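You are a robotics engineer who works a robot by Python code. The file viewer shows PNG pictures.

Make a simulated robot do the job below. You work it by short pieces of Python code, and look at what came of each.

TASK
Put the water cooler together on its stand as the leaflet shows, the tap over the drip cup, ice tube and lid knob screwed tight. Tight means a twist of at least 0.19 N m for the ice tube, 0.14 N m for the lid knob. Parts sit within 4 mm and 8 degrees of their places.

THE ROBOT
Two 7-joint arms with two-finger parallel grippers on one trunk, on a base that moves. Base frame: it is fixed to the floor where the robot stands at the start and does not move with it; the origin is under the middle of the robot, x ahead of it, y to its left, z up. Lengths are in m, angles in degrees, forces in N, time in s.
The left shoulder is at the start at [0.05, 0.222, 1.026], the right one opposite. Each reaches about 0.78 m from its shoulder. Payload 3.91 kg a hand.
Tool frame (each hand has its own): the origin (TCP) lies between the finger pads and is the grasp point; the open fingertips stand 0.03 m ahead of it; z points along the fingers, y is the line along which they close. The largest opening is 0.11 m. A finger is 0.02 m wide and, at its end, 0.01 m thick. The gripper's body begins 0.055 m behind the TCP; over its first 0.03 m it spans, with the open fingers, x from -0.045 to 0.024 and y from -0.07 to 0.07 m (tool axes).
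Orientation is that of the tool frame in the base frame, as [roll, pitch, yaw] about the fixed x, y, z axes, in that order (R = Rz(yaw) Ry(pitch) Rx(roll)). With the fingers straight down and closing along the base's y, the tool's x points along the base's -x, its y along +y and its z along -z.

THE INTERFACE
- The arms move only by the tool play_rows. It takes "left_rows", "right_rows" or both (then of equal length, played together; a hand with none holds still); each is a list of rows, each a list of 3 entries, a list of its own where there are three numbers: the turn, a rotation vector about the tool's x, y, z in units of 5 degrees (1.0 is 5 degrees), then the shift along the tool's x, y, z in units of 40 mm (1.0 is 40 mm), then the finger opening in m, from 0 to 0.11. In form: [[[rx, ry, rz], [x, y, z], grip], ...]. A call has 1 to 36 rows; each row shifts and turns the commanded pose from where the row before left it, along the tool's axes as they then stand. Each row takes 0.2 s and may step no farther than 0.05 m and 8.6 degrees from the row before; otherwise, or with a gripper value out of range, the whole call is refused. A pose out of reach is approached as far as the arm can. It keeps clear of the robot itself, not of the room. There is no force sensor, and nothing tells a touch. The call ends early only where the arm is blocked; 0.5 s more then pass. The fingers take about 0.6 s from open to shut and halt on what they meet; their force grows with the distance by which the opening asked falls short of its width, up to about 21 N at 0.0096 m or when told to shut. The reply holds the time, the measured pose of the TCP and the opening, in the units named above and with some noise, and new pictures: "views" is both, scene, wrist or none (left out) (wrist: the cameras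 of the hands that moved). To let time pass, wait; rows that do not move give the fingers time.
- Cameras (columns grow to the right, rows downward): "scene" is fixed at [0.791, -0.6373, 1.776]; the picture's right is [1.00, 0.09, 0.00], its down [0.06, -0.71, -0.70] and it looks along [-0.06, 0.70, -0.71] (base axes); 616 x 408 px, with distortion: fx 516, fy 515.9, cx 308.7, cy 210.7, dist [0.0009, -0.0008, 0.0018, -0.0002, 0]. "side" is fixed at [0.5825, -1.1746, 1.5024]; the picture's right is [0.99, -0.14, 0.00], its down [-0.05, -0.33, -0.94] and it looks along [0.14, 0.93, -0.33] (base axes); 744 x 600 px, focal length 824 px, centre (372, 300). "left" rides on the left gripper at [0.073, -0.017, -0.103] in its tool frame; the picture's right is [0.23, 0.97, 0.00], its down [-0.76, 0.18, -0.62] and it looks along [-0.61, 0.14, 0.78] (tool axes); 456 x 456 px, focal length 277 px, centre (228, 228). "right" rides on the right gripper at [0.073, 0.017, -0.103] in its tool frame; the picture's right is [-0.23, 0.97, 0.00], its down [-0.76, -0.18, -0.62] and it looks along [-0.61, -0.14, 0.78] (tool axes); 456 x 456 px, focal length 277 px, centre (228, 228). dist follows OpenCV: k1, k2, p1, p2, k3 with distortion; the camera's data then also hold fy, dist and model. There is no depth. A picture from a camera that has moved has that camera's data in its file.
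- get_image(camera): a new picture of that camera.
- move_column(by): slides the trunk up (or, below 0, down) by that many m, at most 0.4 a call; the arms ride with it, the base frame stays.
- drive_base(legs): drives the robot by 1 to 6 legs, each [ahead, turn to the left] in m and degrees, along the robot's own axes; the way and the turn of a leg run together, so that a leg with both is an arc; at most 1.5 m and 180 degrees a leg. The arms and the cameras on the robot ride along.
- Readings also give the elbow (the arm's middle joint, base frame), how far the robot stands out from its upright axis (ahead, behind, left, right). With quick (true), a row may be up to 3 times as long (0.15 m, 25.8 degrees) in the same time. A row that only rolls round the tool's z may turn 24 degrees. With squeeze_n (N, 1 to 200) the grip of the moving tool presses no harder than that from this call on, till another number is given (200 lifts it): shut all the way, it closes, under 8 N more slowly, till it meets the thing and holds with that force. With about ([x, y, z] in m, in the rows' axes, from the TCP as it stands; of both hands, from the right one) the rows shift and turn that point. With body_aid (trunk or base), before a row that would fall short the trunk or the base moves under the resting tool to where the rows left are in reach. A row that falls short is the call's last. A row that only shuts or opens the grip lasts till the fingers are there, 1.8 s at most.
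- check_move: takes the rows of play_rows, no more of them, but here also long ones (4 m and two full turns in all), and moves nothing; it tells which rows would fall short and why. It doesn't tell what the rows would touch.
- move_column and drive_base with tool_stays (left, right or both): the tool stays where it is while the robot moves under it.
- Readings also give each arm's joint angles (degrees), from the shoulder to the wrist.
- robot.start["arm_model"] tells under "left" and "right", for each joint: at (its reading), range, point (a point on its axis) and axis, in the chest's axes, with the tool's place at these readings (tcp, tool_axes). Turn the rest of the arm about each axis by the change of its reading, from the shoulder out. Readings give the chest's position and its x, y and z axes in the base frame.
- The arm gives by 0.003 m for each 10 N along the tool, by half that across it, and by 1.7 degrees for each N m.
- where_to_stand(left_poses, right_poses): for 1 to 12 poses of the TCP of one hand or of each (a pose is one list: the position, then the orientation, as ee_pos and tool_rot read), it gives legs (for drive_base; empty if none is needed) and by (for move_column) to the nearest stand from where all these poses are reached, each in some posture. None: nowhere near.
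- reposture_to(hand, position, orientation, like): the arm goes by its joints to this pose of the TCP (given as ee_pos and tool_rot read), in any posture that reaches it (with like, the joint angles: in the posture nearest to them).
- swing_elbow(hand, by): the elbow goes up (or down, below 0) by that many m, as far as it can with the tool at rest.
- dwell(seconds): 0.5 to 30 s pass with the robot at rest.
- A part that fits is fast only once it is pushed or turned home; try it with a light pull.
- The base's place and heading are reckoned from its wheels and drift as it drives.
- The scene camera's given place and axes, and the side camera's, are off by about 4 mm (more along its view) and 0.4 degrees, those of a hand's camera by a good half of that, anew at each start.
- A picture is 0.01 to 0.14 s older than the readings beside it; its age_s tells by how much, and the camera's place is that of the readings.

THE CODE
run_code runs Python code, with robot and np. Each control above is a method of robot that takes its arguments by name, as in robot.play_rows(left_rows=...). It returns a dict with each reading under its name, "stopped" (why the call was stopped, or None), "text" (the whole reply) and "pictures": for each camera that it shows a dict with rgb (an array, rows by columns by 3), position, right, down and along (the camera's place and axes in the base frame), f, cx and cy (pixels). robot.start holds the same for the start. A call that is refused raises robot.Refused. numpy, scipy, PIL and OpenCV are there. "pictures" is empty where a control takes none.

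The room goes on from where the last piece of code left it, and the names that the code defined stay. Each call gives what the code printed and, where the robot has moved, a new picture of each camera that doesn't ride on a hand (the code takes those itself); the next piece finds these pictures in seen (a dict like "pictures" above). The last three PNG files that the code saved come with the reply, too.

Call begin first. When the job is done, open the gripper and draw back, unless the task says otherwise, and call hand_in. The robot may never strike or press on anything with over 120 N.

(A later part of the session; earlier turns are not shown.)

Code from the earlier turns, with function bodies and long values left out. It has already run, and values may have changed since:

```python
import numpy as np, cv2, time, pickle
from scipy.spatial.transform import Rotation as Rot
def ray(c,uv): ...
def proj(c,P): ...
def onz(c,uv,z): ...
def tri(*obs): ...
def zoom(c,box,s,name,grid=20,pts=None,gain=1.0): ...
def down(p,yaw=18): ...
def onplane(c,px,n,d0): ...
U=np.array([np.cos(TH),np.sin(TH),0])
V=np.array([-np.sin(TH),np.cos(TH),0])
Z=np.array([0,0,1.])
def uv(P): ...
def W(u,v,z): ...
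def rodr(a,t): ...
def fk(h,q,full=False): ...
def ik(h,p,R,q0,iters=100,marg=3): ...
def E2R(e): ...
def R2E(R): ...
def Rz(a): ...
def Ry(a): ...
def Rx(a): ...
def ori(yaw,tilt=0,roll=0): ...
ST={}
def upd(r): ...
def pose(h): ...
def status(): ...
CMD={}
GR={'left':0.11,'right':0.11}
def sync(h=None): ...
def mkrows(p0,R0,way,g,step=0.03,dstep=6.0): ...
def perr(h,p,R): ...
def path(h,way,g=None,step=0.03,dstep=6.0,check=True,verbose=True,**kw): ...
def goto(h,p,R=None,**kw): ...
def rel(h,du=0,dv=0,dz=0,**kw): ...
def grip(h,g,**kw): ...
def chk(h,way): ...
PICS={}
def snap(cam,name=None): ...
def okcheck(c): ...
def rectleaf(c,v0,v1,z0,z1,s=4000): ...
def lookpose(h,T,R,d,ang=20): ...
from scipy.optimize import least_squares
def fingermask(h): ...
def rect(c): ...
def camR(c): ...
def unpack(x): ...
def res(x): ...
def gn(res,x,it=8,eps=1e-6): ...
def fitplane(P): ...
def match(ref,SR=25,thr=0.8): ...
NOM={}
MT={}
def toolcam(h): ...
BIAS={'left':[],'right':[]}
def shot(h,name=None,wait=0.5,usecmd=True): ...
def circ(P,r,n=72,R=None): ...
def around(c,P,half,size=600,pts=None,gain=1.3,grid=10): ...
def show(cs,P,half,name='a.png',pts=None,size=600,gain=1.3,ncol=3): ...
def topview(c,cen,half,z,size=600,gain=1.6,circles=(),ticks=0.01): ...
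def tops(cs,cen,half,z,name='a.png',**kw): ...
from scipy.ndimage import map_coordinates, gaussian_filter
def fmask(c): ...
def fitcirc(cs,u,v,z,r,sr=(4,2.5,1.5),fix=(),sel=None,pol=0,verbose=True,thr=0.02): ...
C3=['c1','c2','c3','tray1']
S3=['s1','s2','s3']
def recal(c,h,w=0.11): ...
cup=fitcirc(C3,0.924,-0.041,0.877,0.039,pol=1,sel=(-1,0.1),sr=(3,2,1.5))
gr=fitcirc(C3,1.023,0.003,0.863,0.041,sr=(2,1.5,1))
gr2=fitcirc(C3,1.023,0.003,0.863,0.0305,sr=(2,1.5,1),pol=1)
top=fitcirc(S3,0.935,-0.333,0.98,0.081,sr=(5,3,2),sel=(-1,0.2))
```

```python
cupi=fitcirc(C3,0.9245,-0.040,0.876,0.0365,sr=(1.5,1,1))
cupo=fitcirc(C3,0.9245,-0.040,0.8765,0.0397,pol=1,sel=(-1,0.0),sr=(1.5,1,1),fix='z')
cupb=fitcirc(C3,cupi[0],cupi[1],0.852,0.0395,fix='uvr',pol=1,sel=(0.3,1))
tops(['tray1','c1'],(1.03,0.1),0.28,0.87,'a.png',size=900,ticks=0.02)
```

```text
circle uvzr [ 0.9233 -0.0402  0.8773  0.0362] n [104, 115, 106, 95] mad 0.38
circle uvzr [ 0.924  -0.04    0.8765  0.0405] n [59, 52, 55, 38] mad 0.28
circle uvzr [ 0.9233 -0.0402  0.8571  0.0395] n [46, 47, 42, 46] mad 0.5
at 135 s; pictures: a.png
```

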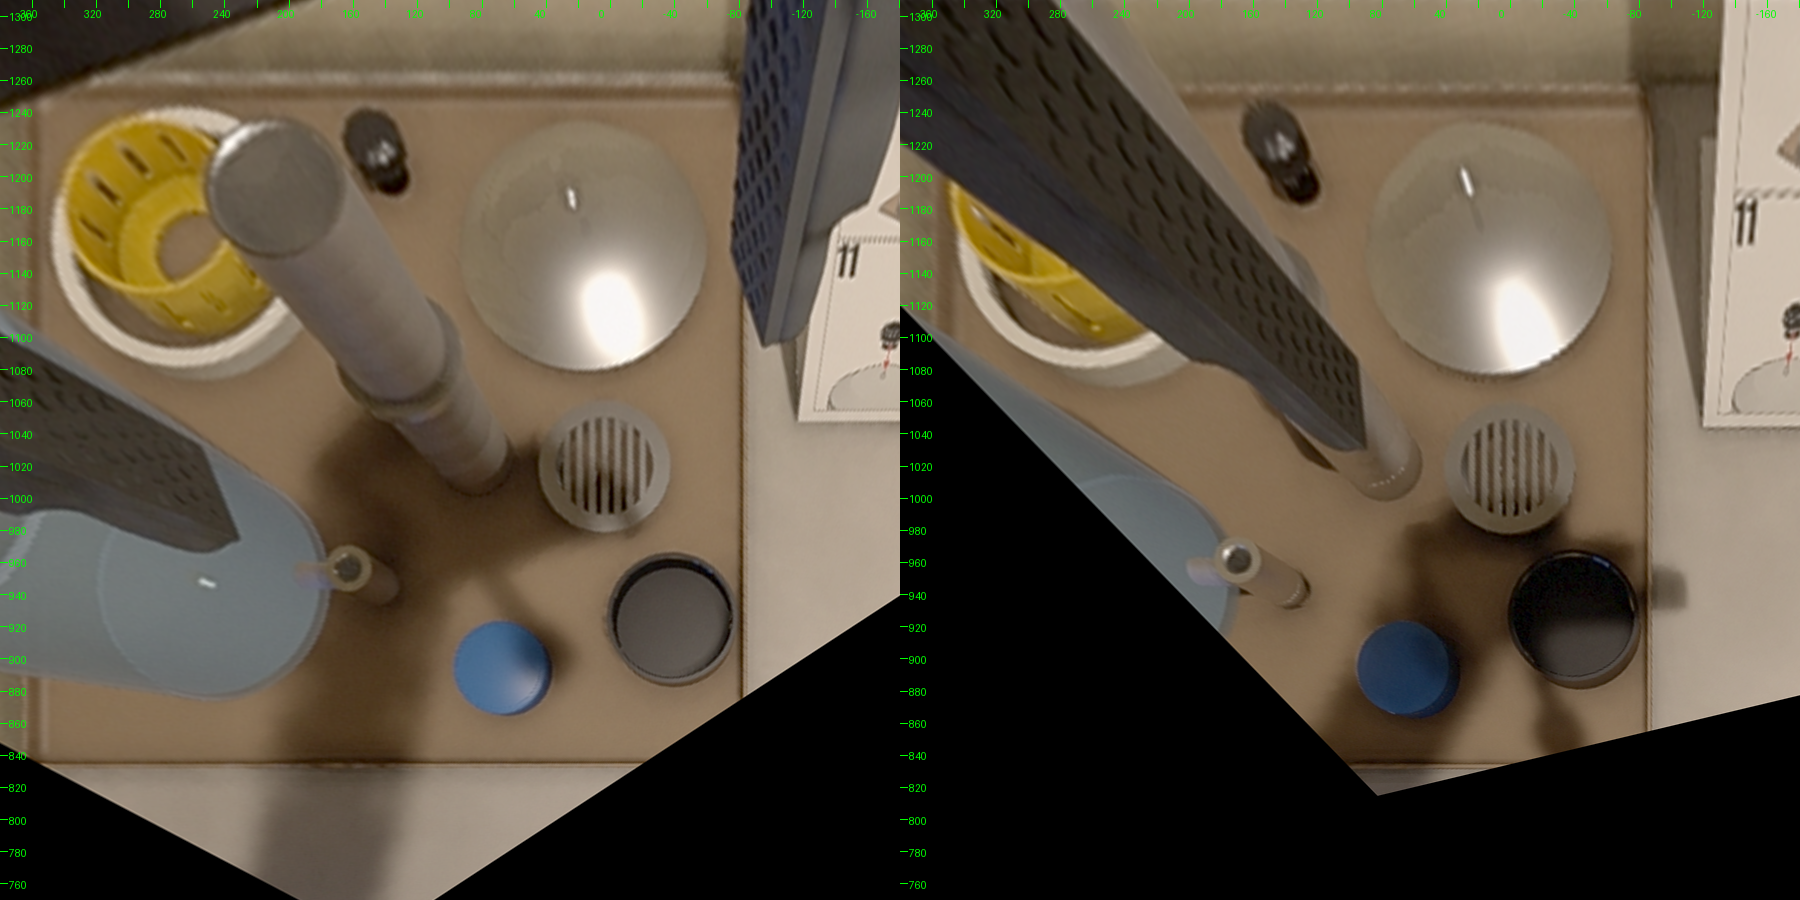

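```python
def boxpts(x0,x1,y0,y1,z0,z1,d=0.008):
    g=[np.linspace(a,b,max(2,int(np.ceil(abs(b-a)/d))+1)) for a,b in((x0,x1),(y0,y1),(z0,z1))]
    P=np.array(np.meshgrid(*g,indexing='ij')); m=np.ones(P.shape[1:],bool); m[1:-1,1:-1,1:-1]=False
    return P[:,m].T
def handpts(h,w):
    s=-1 if h=='left' else 1
    f=np.vstack([boxpts(-0.01,0.01,k*w/2,k*(w/2+t),z0,z1,0.005) for k in(-1,1) for (t,z0,z1) in((0.01,0.03,0.015),(0.016,0.015,-0.055))])
    b=np.vstack([boxpts(-0.045,0.024,-0.07,0.07,-0.055,-0.085),boxpts(-0.047,0.03,-0.055,0.055,-0.085,-0.12),boxpts(-0.042,0.042,-0.042,0.042,-0.12,-0.235)])
    cm=boxpts(0.055,0.11,s*0.02-0.022,s*0.02+0.022,-0.09,-0.15)
    return {'fing':f,'body':b,'cam':cm}
OB={}
def cyl(u,v,r,z0,z1,rin=0): return ('c',u,v,r,z0,z1,rin)
def bx(u,v,hu,hv,z0,z1,yaw=0): return ('b',u,v,hu,hv,z0,z1,yaw)
def odist(o,Q):
    if o[0]=='c':
        rr=np.hypot(Q[:,0]-o[1],Q[:,1]-o[2]); a=np.maximum(rr-o[3],o[6]-rr if o[6] else -1); b=np.maximum(o[4]-Q[:,2],Q[:,2]-o[5]); D_=np.c_[a,b]
    elif o[0]=='b':
        q=(Q-np.array([o[1],o[2],0]))@Rz(o[7]); D_=np.c_[np.abs(q[:,0])-o[3],np.abs(q[:,1])-o[4],np.maximum(o[5]-Q[:,2],Q[:,2]-o[6])]
    else:
        n=(1.1395+0.5788*(Q[:,2]-1)-Q[:,0])*0.866; D_=np.c_[np.maximum(n,-n-0.01),np.abs(Q[:,1]+0.325)-0.205,(Q[:,2]-1.115)]
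    return np.linalg.norm(np.maximum(D_,0),axis=1)+np.minimum(D_.max(1),0)
OB.update(counter=bx(1.0,-0.28,0.28,0.66,0.80,0.849),tray=bx(1.05,0.14,0.22,0.23,0.84,0.855),wall=bx(1.385,0,0.1,2,0,2.5),wall2=bx(1,0.475,1,0.1,0,2.5),shelf=bx(1.18,-0.3,0.125,0.7,1.47,1.9),leaf=('l',),
  board=bx(0.90,-0.336,0.128,0.089,0.84,0.868,7.2),standtop=cyl(0.938,-0.3315,0.086,0.962,0.986),legs=bx(0.938,-0.3315,0.064,0.076,0.86,0.966,7.2),
  cup=cyl(0.9237,-0.0401,0.04,0.85,0.877),grate=cyl(1.0222,0.0028,0.0415,0.85,0.8655),cap=cyl(0.894,0.063,0.03,0.85,0.875),tube=cyl(1.032,0.088,0.029,0.85,1.045),
  tank=cyl(0.944,0.245,0.074,0.85,1.03),tap=cyl(0.944,0.141,0.013,0.85,0.90),lid=cyl(1.1615,0.017,0.078,0.85,0.90),knob=cyl(1.215,0.14,0.018,0.85,0.89),ring=cyl(1.165,0.265,0.082,0.85,0.872),basket=cyl(1.165,0.265,0.052,0.85,0.895),lever=cyl(1.09,0.135,0.03,0.85,0.89))
def toUV(P): return np.asarray(P)@Rz(18.2)
def clear(h,way,w=None,start=None,skip=(),lim=0.025,arm=True):
    w=GR[h] if w is None else w; hp=handpts(h,w); best={}
    rows,ends=mkrows(*(start or CMD[h]),way,w,0.012,5)
    q=np.array(ST[h+'_joint angles']); Cc=np.array(ST['chest position']); Ca=np.array(ST['chest axes']).T
    for p,R in ends:
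        for k,P in hp.items():
            Q=toUV(P@R.T+p)
            for n,o in OB.items():
                if n in skip: continue
                d=odist(o,Q).min()
                if d<lim and d<best.get((n,k),9): best[(n,k)]=d
        if arm and start is None:
            q,e=ik(h,Ca.T@(p-Cc),Ca.T@R,q,30,0.5); pts=fk(h,q,True)[2]@Ca.T+Cc
            Q=toUV(np.vstack([np.linspace(pts[1],pts[3],12),np.linspace(pts[3],pts[5],12)]))
            for n,o in OB.items():
                d=odist(o,Q).min()-0.055
                if d<lim and d<best.get((n,'arm'),9): best[(n,'arm')]=d
    print('clear mm:',{a+'-'+b:int(round(d*1000)) for (a,b),d in sorted(best.items(),key=lambda t:t[1])}); return best
def tipat(u,v,z,R): return W(u,v,z)-R[:,2]*0.03
Rg=ori(0,25); Rp=ori(7,25)
pg=tipat(0.9237+0.003,-0.0401,0.866,Rg)
way=[(W(0.80,-0.25,1.08),Rg),(pg+W(-0.02,0,0.07),Rg),(pg+W(0,0,0.03),Rg),(pg,Rg)]
clear('left',way,0.1); chk('left',way)
pp=tipat(0.8185+0.003,-0.3466,0.875,Rp)
way2=[(pg+W(0,0,0.04),Rg),(W(0.78,-0.1,0.94),Rg),(pp+W(-0.02,0,0.04),Rp),(pp+W(0,0,0.015),Rp),(pp,Rp)]
clear('left',way2,0.08,start=(pg,Rg)); chk('left',[(pp+W(-0.02,0,0.04),Rp),(pp,Rp)])
```

```text
clear mm: {'tray-fing': 7, 'cup-fing': 10, 'cap-fing': 11, 'counter-fing': 13}
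11 every row is in reach
clear mm: {'cup-fing': 0, 'board-fing': 3, 'tray-fing': 17, 'counter-fing': 22, 'cap-fing': 23}
4 every row is in reach
at 135 s; pictures: scene, side
```

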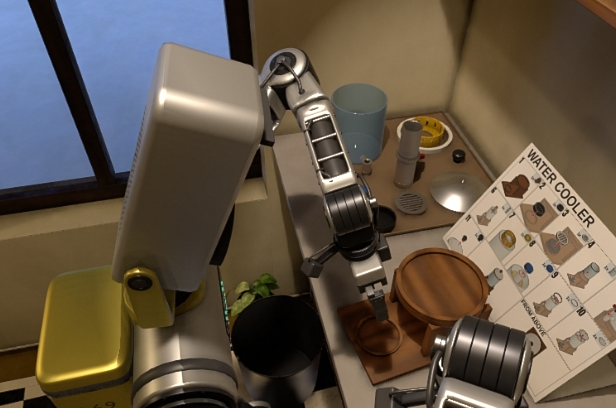

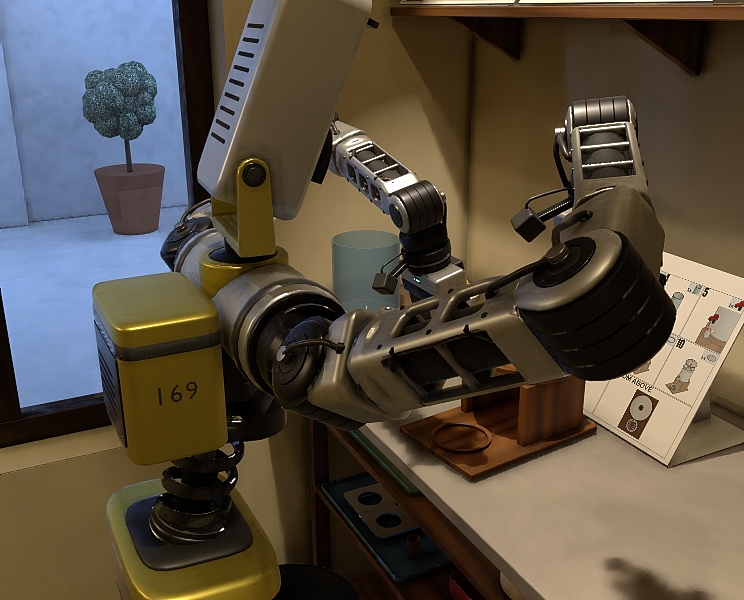

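```python
path('left',way[:2],g=0.1); goto('left',pg+W(0,0,0.025),Rg,step=0.015)
c=shot('left','c4'); fitcirc(['c4'],0.9237,-0.0401,0.877,0.04,pol=1,sel=(-1,0.0),sr=(3,2,1.5),fix='zr'); fitcirc(['c4'],0.9237,-0.0401,0.877,0.0362,sr=(2,1.5),fix='zr')
zoom(c,(0,0,456,300),3,'a.png',gain=1.8,pts=proj(c,circ(W(0.9237,-0.0401,0.877),0.04)))
Rr_=ori(65,45); pr=lookpose('right',W(0.8185,-0.3466,0.875),Rr_,0.28); print(uv(pr))
wy=[(W(0.78,-0.62,1.1),ori(30,30)),(pr,Rr_)]
clear('right',wy); path('right',wy)
c=shot('right','r1'); zoom(c,(0,0,456,300),3,'b.png',gain=1.3,pts=proj(c,circ(W(0.8185,-0.3466,0.868),0.0414)))
```

```text
left at [ 0.8935 -0.0414  0.9646] err mm [-0.6 -1.3  1.4] deg [-0.1  0.2 -0.2] w 0.1001 q [ 113   75 -123  108   78  -57   36]
left at [ 0.9151 -0.0405  0.9208] err mm [ 1.1 -0.4  2.6] deg [ 0.   0.2 -0.2] w 0.1001 q [ 101   70 -120  100   74  -49   38]
circle uvzr [ 0.9273 -0.0392  0.877   0.04  ] n [22] mad 0.5
circle uvzr [ 0.9241 -0.0399  0.877   0.0362] n [79] mad 0.62
[ 0.7793 -0.471   0.9721]
clear mm: {}
right at [ 0.7775 -0.47    0.9728] err mm [-1.7  1.   0.7] deg [0.  0.1 0. ] w 0.11 q [ 103   50 -121  135 -128   29 -139]
at 143 s; pictures: scene, side, a.png, b.png
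```

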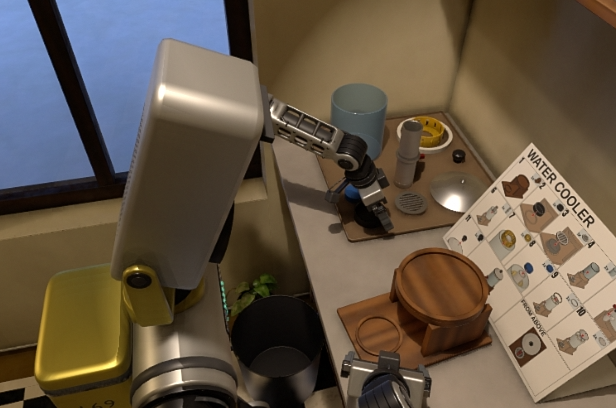

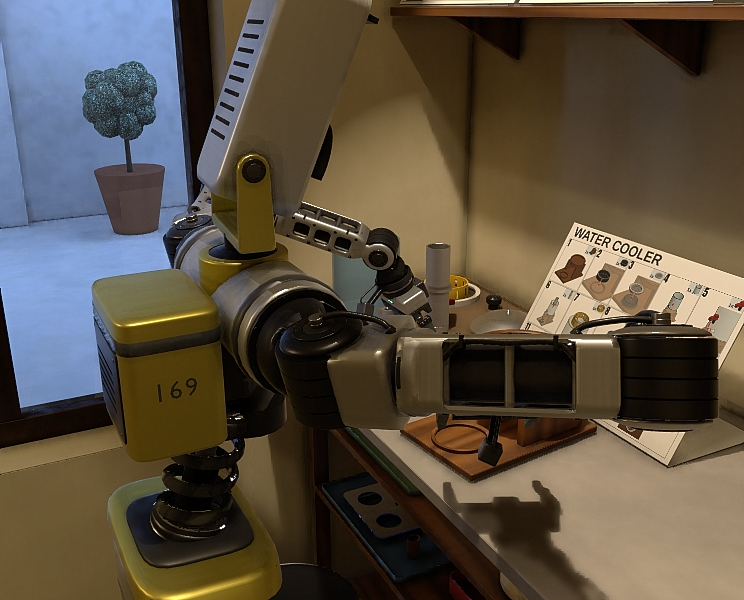

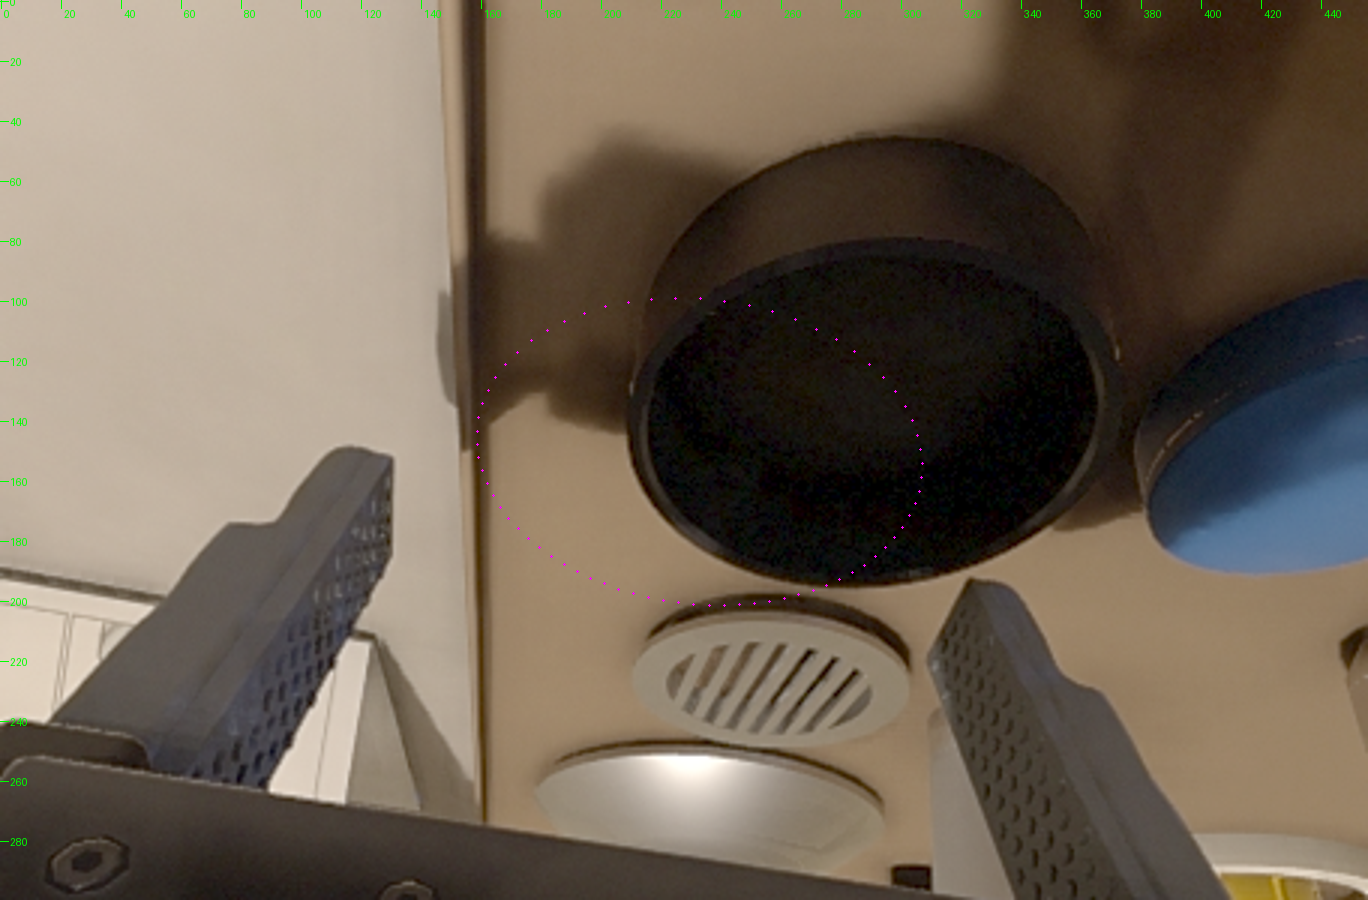

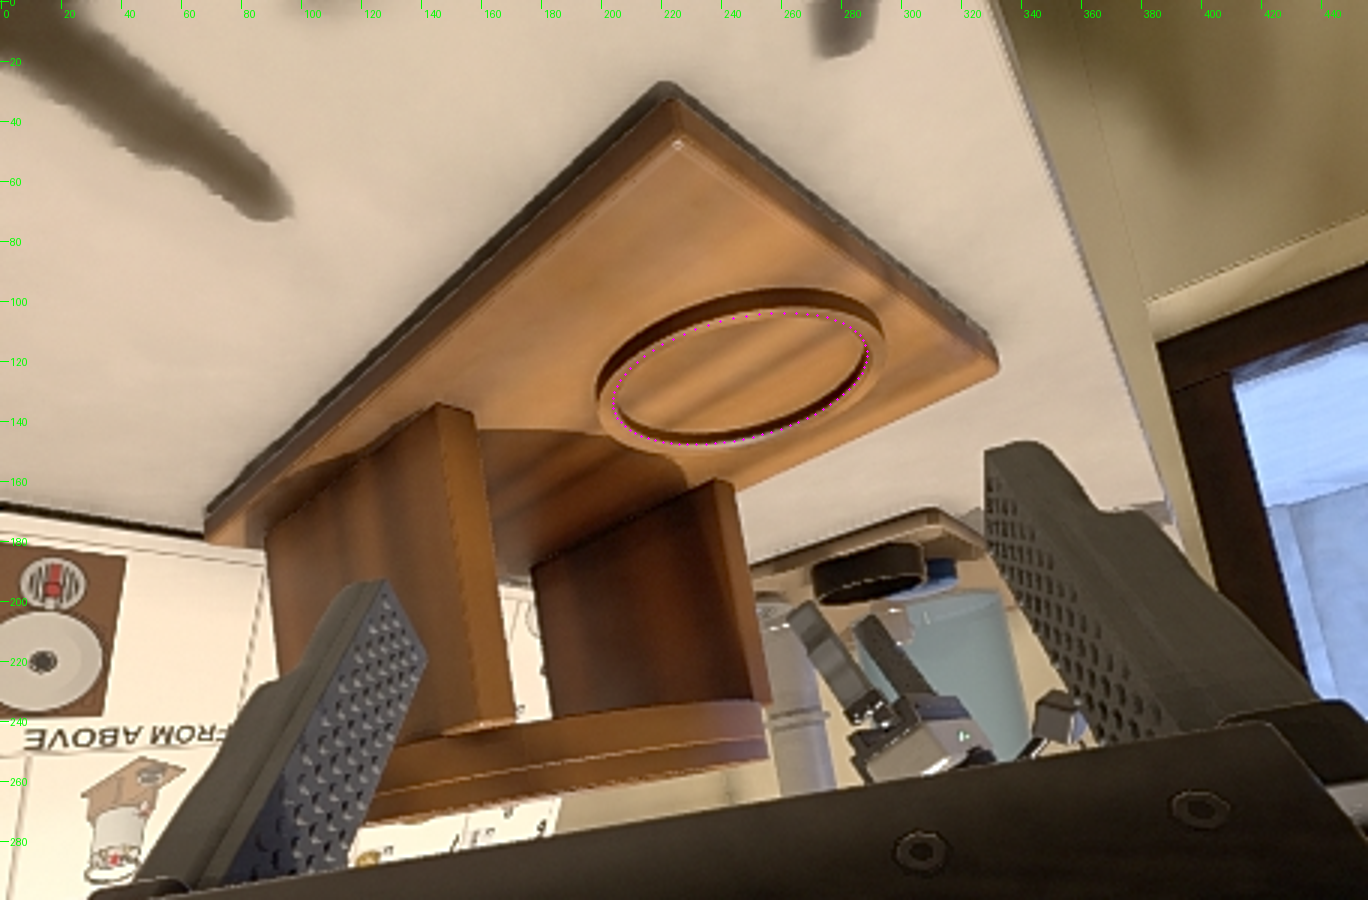

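```python
c=shot('left','c5')
pp_=np.vstack([circ(W(0.9237,-0.0401,0.877),0.04),circ(W(1.0222,0.0028,0.8655),0.0415),circ(W(0.894,0.063,0.873),0.029),circ(W(1.1615,0.017,0.862),0.077),[W(u_,-0.085,0.857) for u_ in np.arange(0.84,1.25,0.01)]])
zoom(c,(0,0,456,300),3,'a.png',gain=1.8,pts=proj(c,pp_))
print(uv(c['tcp']),c['dev'],uv(c['position']),uv(PICS['c4']['position']))
zoom(seen['scene'],(310,140,470,260),8,'b.png',gain=1.5)
r1=PICS['r1']; zoom(r1,(230,150,350,230),10,'c.png',gain=1.5,pts=proj(r1,pp_))
```

```text
[ 0.9146 -0.0403  0.9193] [ 0.0009 -0.0001  0.0016] [ 0.8049 -0.0574  0.9787] [ 0.8048 -0.0575  0.9785]
at 143 s; pictures: scene, side, a.png, b.png, c.png
```

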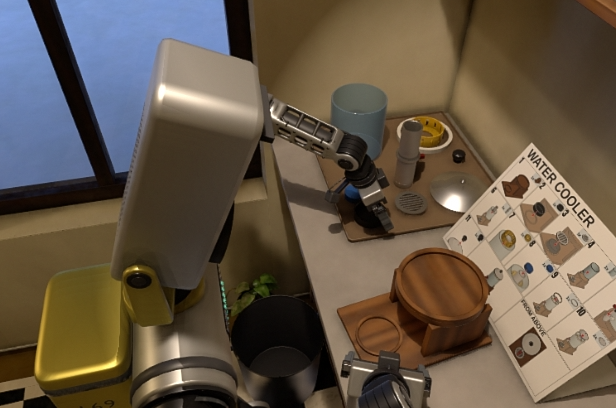

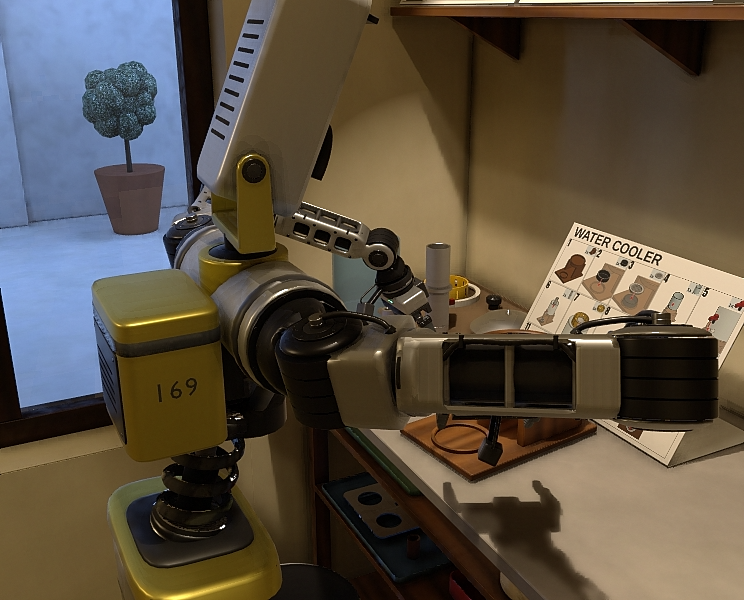

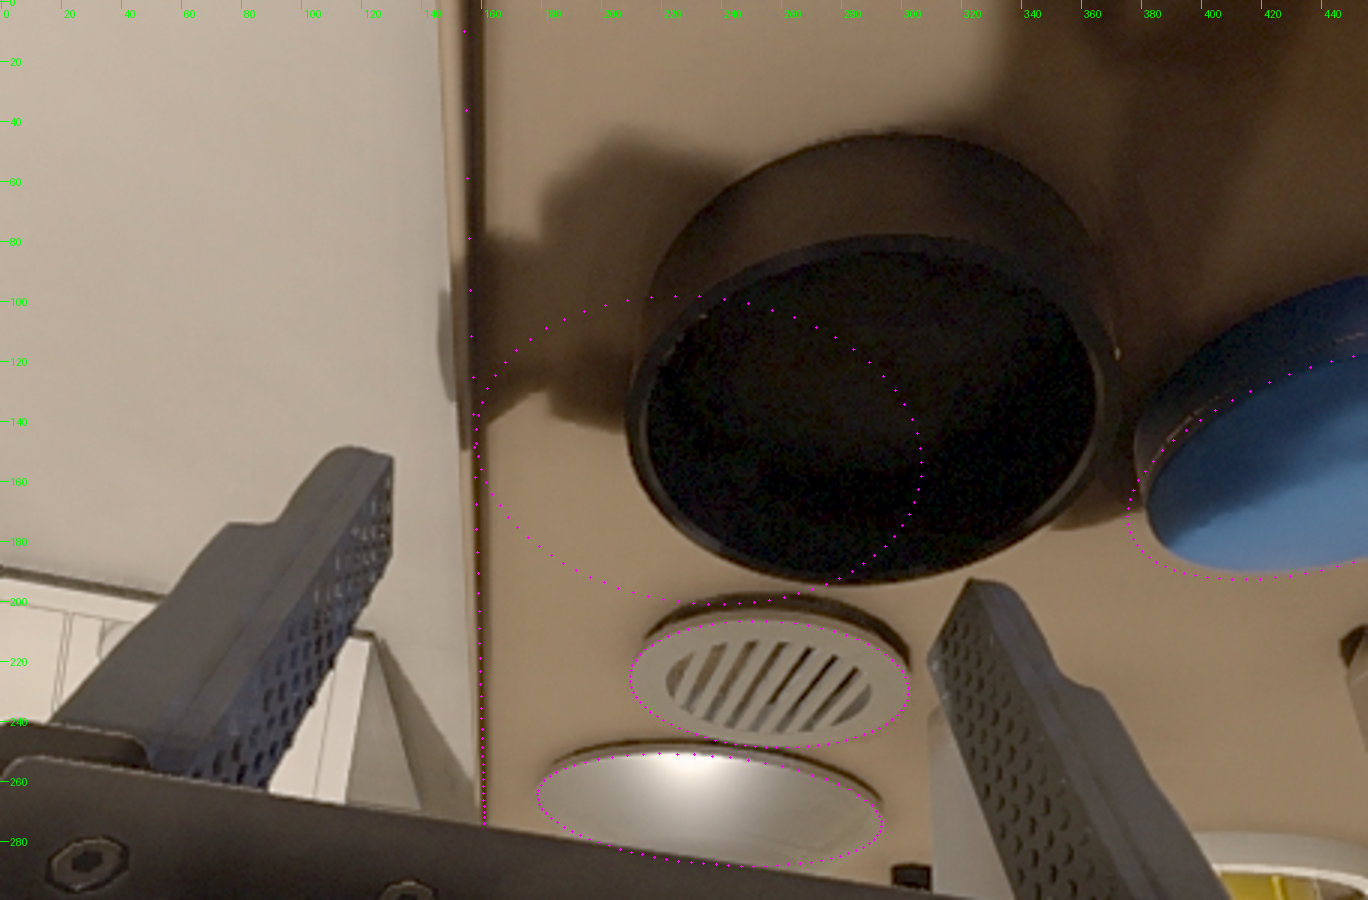

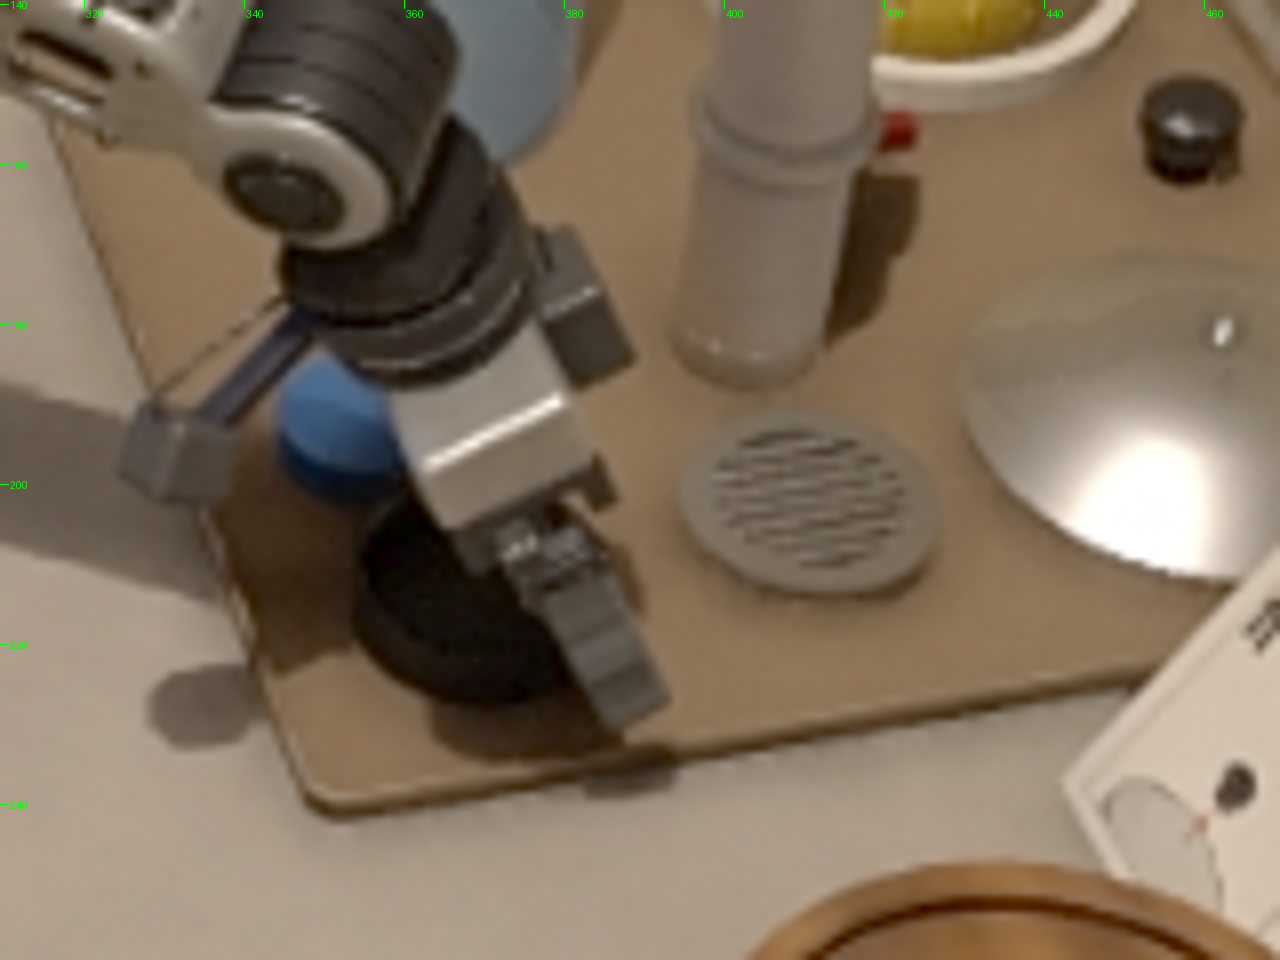

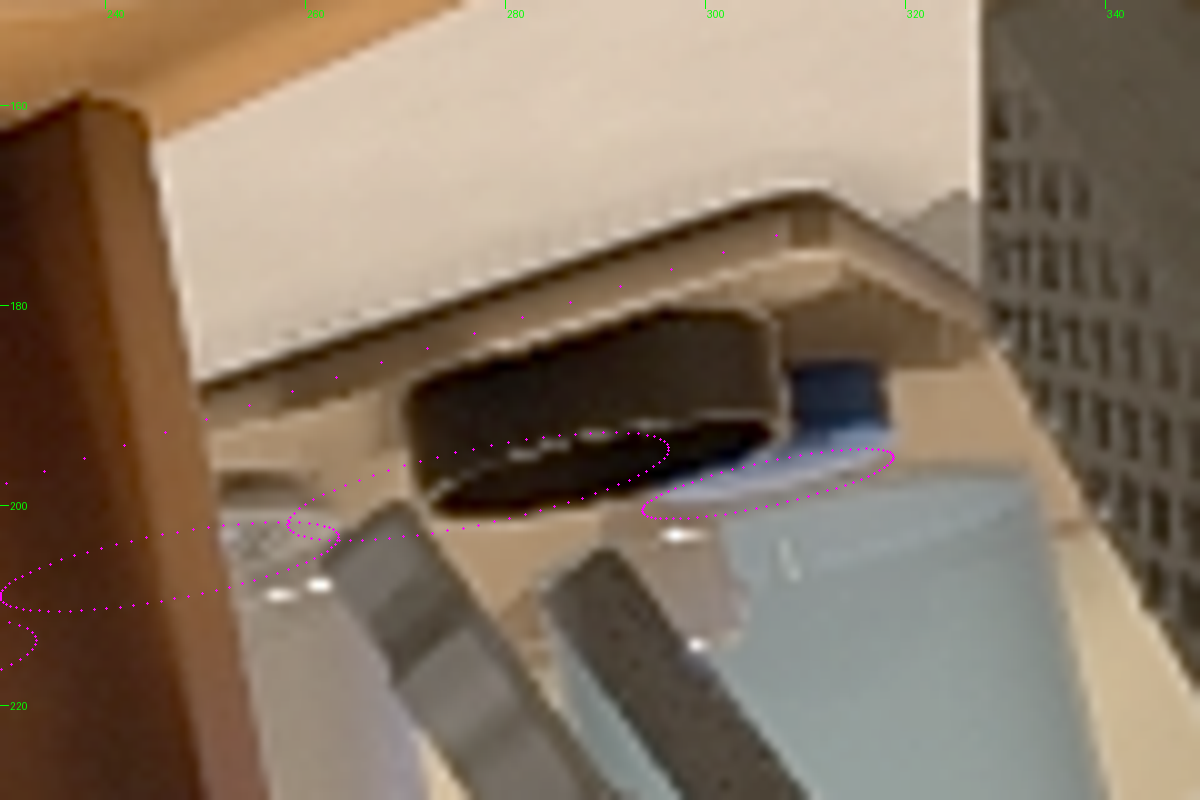

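```python
print(uv(onz(c,(289,140),0.877)))
for rr in (1,):
    a_=fitcirc(['c5'],0.911,-0.012,0.877,0.04,pol=1,sel=(-1,0.1),sr=(8,4,2,1.5),fix='zr')
    b_=fitcirc(['c5'],a_[0],a_[1],0.877,0.0362,sr=(2,1.5),fix='zr')
    cupb=fitcirc(['c5'],a_[0],a_[1],0.855,0.040,fix='uvr',pol=1,sel=(0.3,1))
cap=fitcirc(['c5','c1','c2','c3','tray1'],0.894,0.063,0.872,0.029,sel=(-1,0.1),sr=(3,2,1.5))
tops(['c5'],(0.92,0.0),0.08,0.877,'a.png',gain=2.2,circles=[a_[[0,1,3]],cap[[0,1,3]]],size=900)
```

```text
[ 0.8996 -0.0167  0.877 ]
circle uvzr [ 0.9069 -0.0152  0.877   0.04  ] n [57] mad 0.13
circle uvzr [ 0.9059 -0.0157  0.877   0.0362] n [106] mad 0.31
circle uvzr [ 0.9069 -0.0152  0.8552  0.04  ] n [46] mad 0.13
circle uvzr [0.8948 0.0678 0.8697 0.0288] n [32, 64, 64, 32, 63] mad 0.28
at 143 s; pictures: a.png
```

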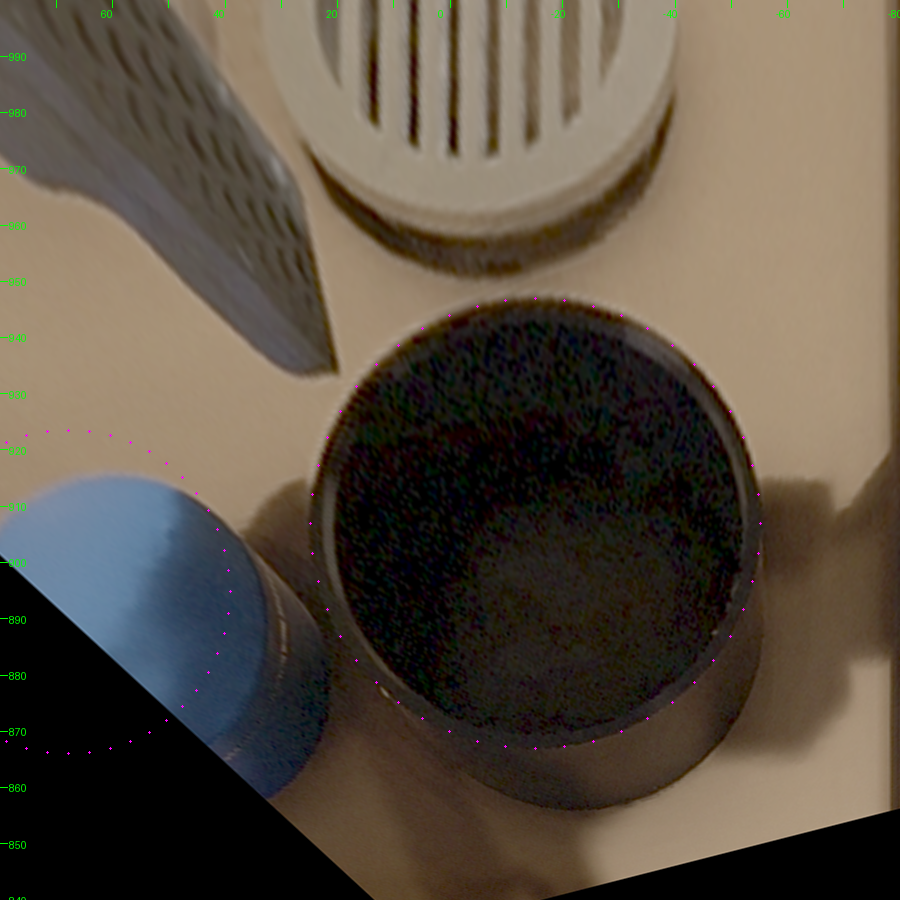

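```python
OB['cup']=cyl(0.9065,-0.0154,0.04,0.85,0.877); OB['cap']=cyl(0.8948,0.0678,0.029,0.85,0.871)
def fwd(yaw): return W(np.cos(np.radians(yaw)),np.sin(np.radians(yaw)),0)
Rg=ori(-25,25); pg=tipat(0.9065,-0.0154,0.8665,Rg)+0.003*fwd(-25)
way=[(CMD['left'][0]+W(0,0,0.015),CMD['left'][1]),(pg+W(0,0,0.04),Rg),(pg+W(0,0,0.02),Rg)]
clear('left',way+[(pg,Rg)],0.096)
path('left',way,g=0.096,step=0.015)
c=shot('left','c6'); a_=fitcirc(['c6'],0.9065,-0.0154,0.877,0.04,pol=1,sel=(-1,0.1),sr=(4,2,1.5),fix='zr')
zoom(c,(0,0,456,300),3,'a.png',gain=1.8,pts=proj(c,circ(W(0.9065,-0.0154,0.877),0.04))); print(c['dev'])
```

```text
clear mm: {'cap-fing': 7, 'tray-fing': 7, 'cup-fing': 8, 'counter-fing': 13}
left at [ 0.8967 -0.0134  0.9145] err mm [-1.1 -2.1  0.8] deg [ 0.2 -0.  -0.1] w 0.0959 q [  98   76 -117   95   94  -46   -9]
circle uvzr [ 0.9073 -0.0174  0.877   0.04  ] n [64] mad 0.12
[ 0.0002 -0.0024  0.0004]
at 146 s; pictures: scene, side, a.png
```

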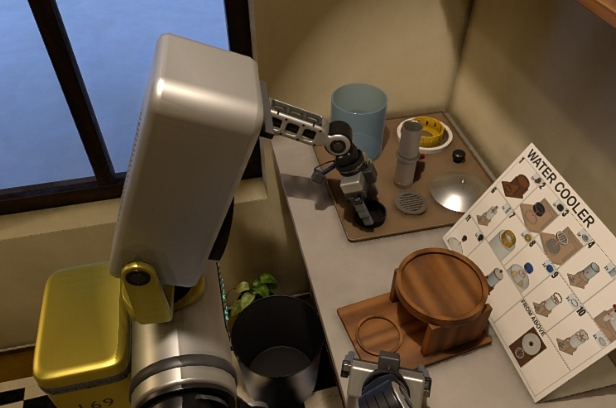

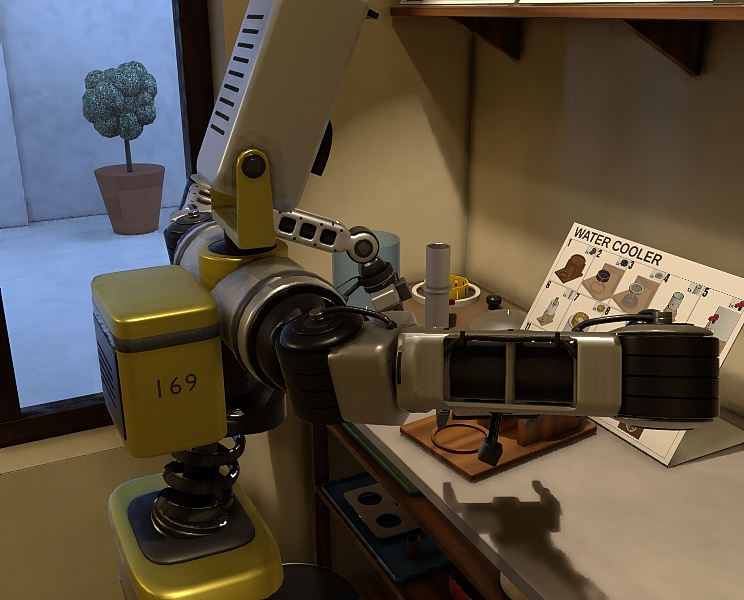

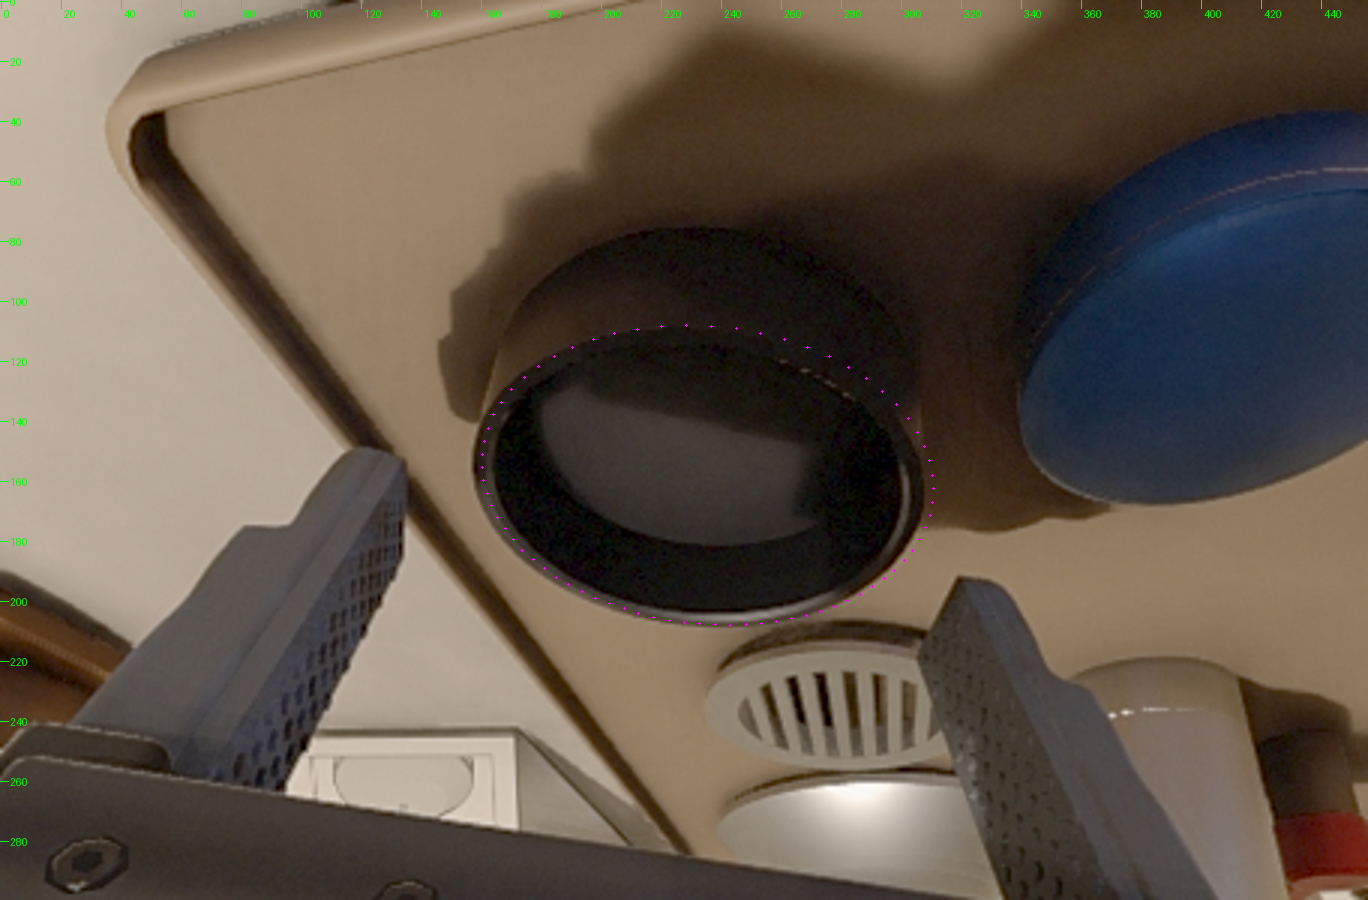

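```python
def shot(h,name=None,wait=0.5,wc=0.45):
    r=upd(robot.dwell(seconds=wait)); p,R=pose(h)
    c=dict(snap(h)); Rc=camR(c)@NOM[h][1].T; pc=c['position']-Rc@NOM[h][0]
    Rm=Rot.from_matrix([R,Rc]).mean().as_matrix(); pm=(p+pc)/2
    d=pm-CMD[h][0]; c['dev']=(uv(d)*1000).round(1); c['rdev']=np.degrees(Rot.from_matrix(Rm@CMD[h][1].T).as_rotvec())
    BIAS[h].append(np.r_[d*1000,c['rdev']])
    if np.linalg.norm(d)<0.0035: pm=pm-d*wc
    Rk=Rm@MT[h][1]
    c.update(tcp=pm,R=Rm,hand=h,w=ST[h+'_gripper_width'],cmd=CMD[h],position=pm+Rm@MT[h][0],right=Rk[:,0],down=Rk[:,1],along=Rk[:,2])
    if name: PICS[name]=c
    return c
goto('left',pg,Rg,step=0.008)
grip('left',0.0,squeeze_n=14)
c=shot('left','c7'); print(c['dev']); a_=fitcirc(['c7'],0.9065,-0.0154,0.877,0.04,pol=1,sel=(-1,0.1),sr=(4,2,1.5),fix='zr')
rel('left',dz=0.05,step=0.012)
c=shot('left','c8'); print(c['dev']); a_=fitcirc(['c8'],0.9065,-0.0154,0.927,0.04,pol=1,sel=(-1,0.1),sr=(4,2,1.5),fix='zr')
zoom(c,(0,0,456,300),3,'a.png',gain=1.8,pts=proj(c,circ(W(0.9065,-0.0154,0.927),0.04)))
```

```text
left at [ 0.8951 -0.0129  0.8942] err mm [-2.6 -1.6  0.5] deg [ 0.2 -0.  -0. ] w 0.0959 q [  95   75 -117   94   94  -42   -9]
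left width 0.0785
[-1.3 -0.4  0.5]
circle uvzr [ 0.9008 -0.0149  0.877   0.04  ] n [43] mad 0.37
left at [ 0.8971 -0.0119  0.9451] err mm [-0.7 -0.6  1.4] deg [ 0.2 -0.  -0. ] w 0.0785 q [ 100   78 -113   96   94  -52   -9]
[-1.5  0.2  0.1]
circle uvzr [ 0.9068 -0.0155  0.927   0.04  ] n [43] mad 0.13
at 150 s; pictures: scene, side, a.png
```

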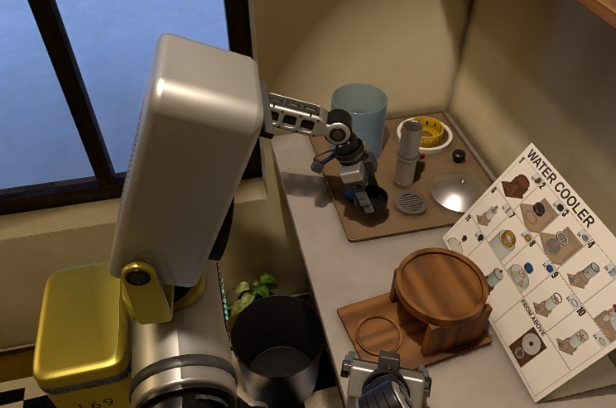

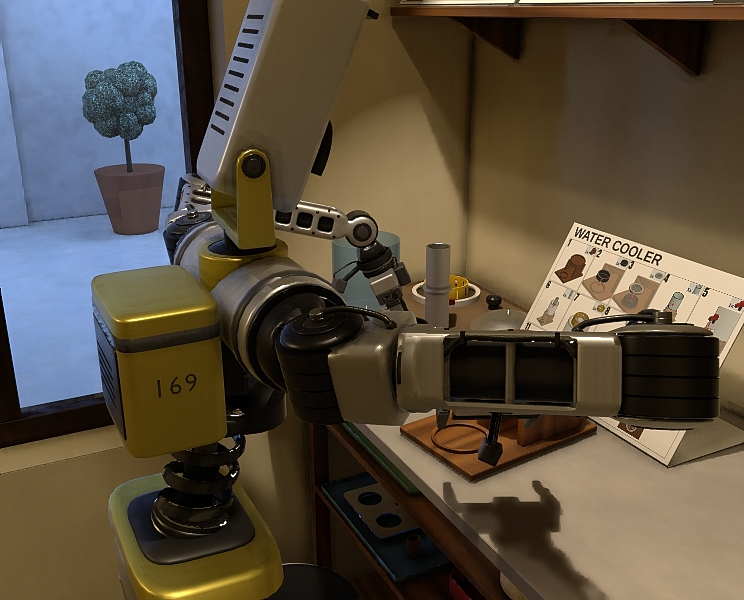

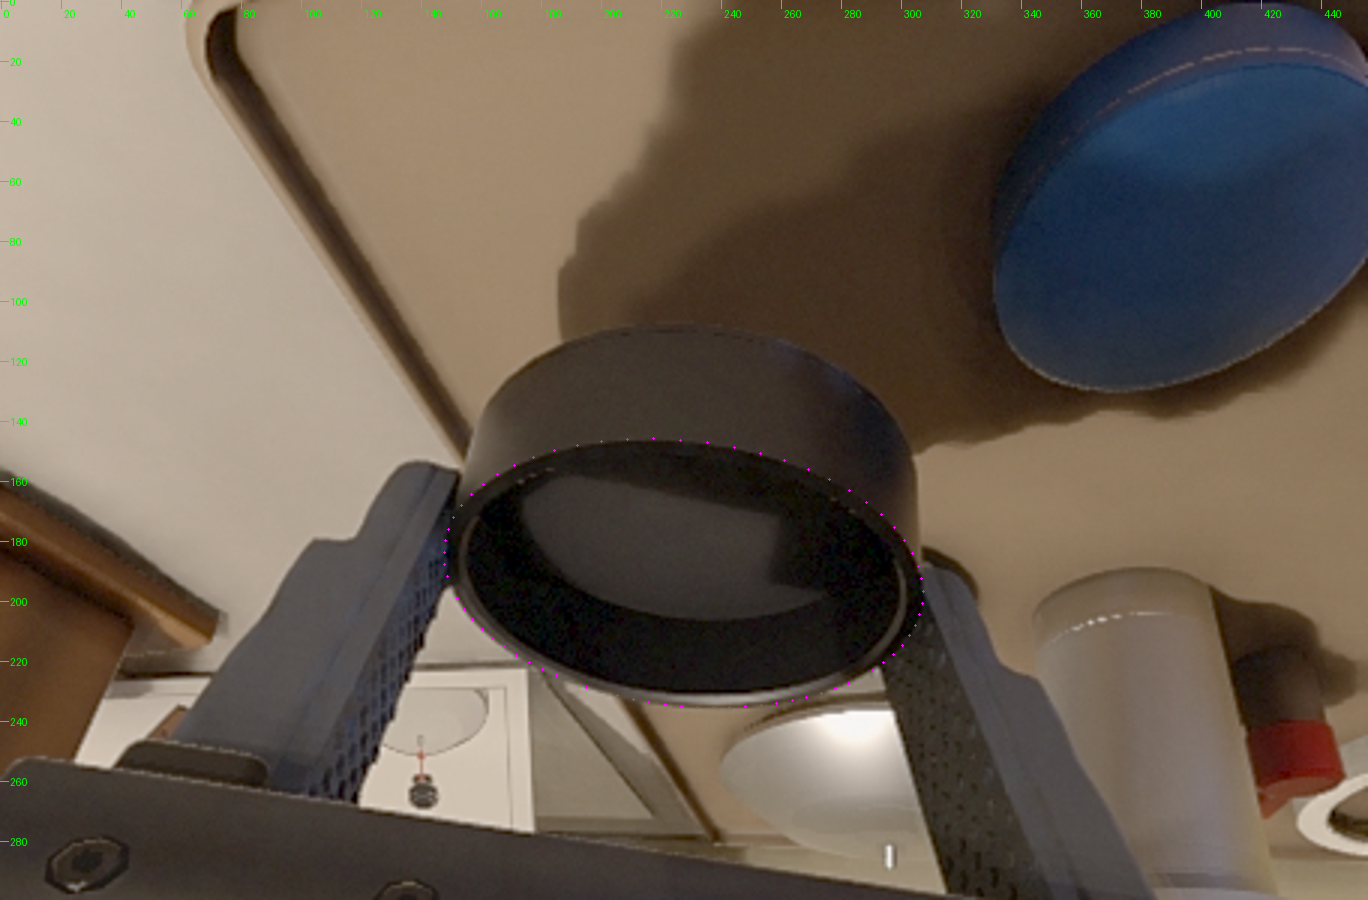

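```python
HELD={}
def hold(h,obj,Robj=np.eye(3),pose_=None):
    p,R=pose_ or CMD[h]; HELD[h]=(R.T@(obj-p),R.T@Robj)
def tp(h,obj,R): return (obj-R@HELD[h][0],R)
def objnow(h): p,R=CMD[h]; return uv(p+R@HELD[h][0])
hold('left',W(0.9067,-0.0154,0.905))
del OB['cup']
Rr_=ori(70,55); pr=lookpose('right',W(0.8185,-0.3466,0.875),Rr_,0.33); print(uv(pr)); clear('right',[(pr,Rr_)]); goto('right',pr,Rr_)
Rp=ori(0,25)
way=[tp('left',W(0.80,-0.10,0.91),Rg),tp('left',W(0.795,-0.34,0.90),Rp),tp('left',W(0.8185,-0.3466,0.885),Rp),tp('left',W(0.8185,-0.3466,0.874),Rp)]
clear('left',way,0.08)
path('left',way[:2]); path('left',way[2:],step=0.01)
c=shot('left','c9'); r1=shot('right','r2'); print(c['dev'],r1['dev'])
pp_=np.vstack([circ(W(0.8185,-0.3466,0.868),0.0414),circ(W(0.8185,-0.3466,0.874),0.04),circ(W(0.8185,-0.3466,0.896),0.04)])
show([c,r1],W(0.8185,-0.3466,0.875),0.06,pts=pp_,size=900,gain=1.8)
fitcirc([r1],0.8185,-0.3466,0.868,0.0414,pol=1,sr=(2,1.5),fix='zr');
```

```text
[ 0.7686 -0.5333  0.9611]
clear mm: {}
right at [ 0.7683 -0.5335  0.9597] err mm [-0.3 -0.1 -1.4] deg [ 0.2  0.1 -0. ] w 0.11 q [ 115   62 -147  133 -122    2 -164]
clear mm: {'board-fing': 13}
left at [ 0.787  -0.3438  0.939 ] err mm [ 1.8 -3.7  0.3] deg [-0.1  0.1  0.2] w 0.0785 q [  89   31 -105  130   54  -84  104]
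left at [ 0.8078 -0.3475  0.9119] err mm [-0.9 -0.8 -0.8] deg [-0.2  0.  -0.1] w 0.0785 q [  87   29 -108  123   51  -79  102]
[-0.5 -0.8 -0.2] [-1.2  1.  -1.2]
circle uvzr [ 0.8206 -0.3404  0.868   0.0414] n [70] mad 0.47
at 157 s; pictures: scene, side, a.png
```

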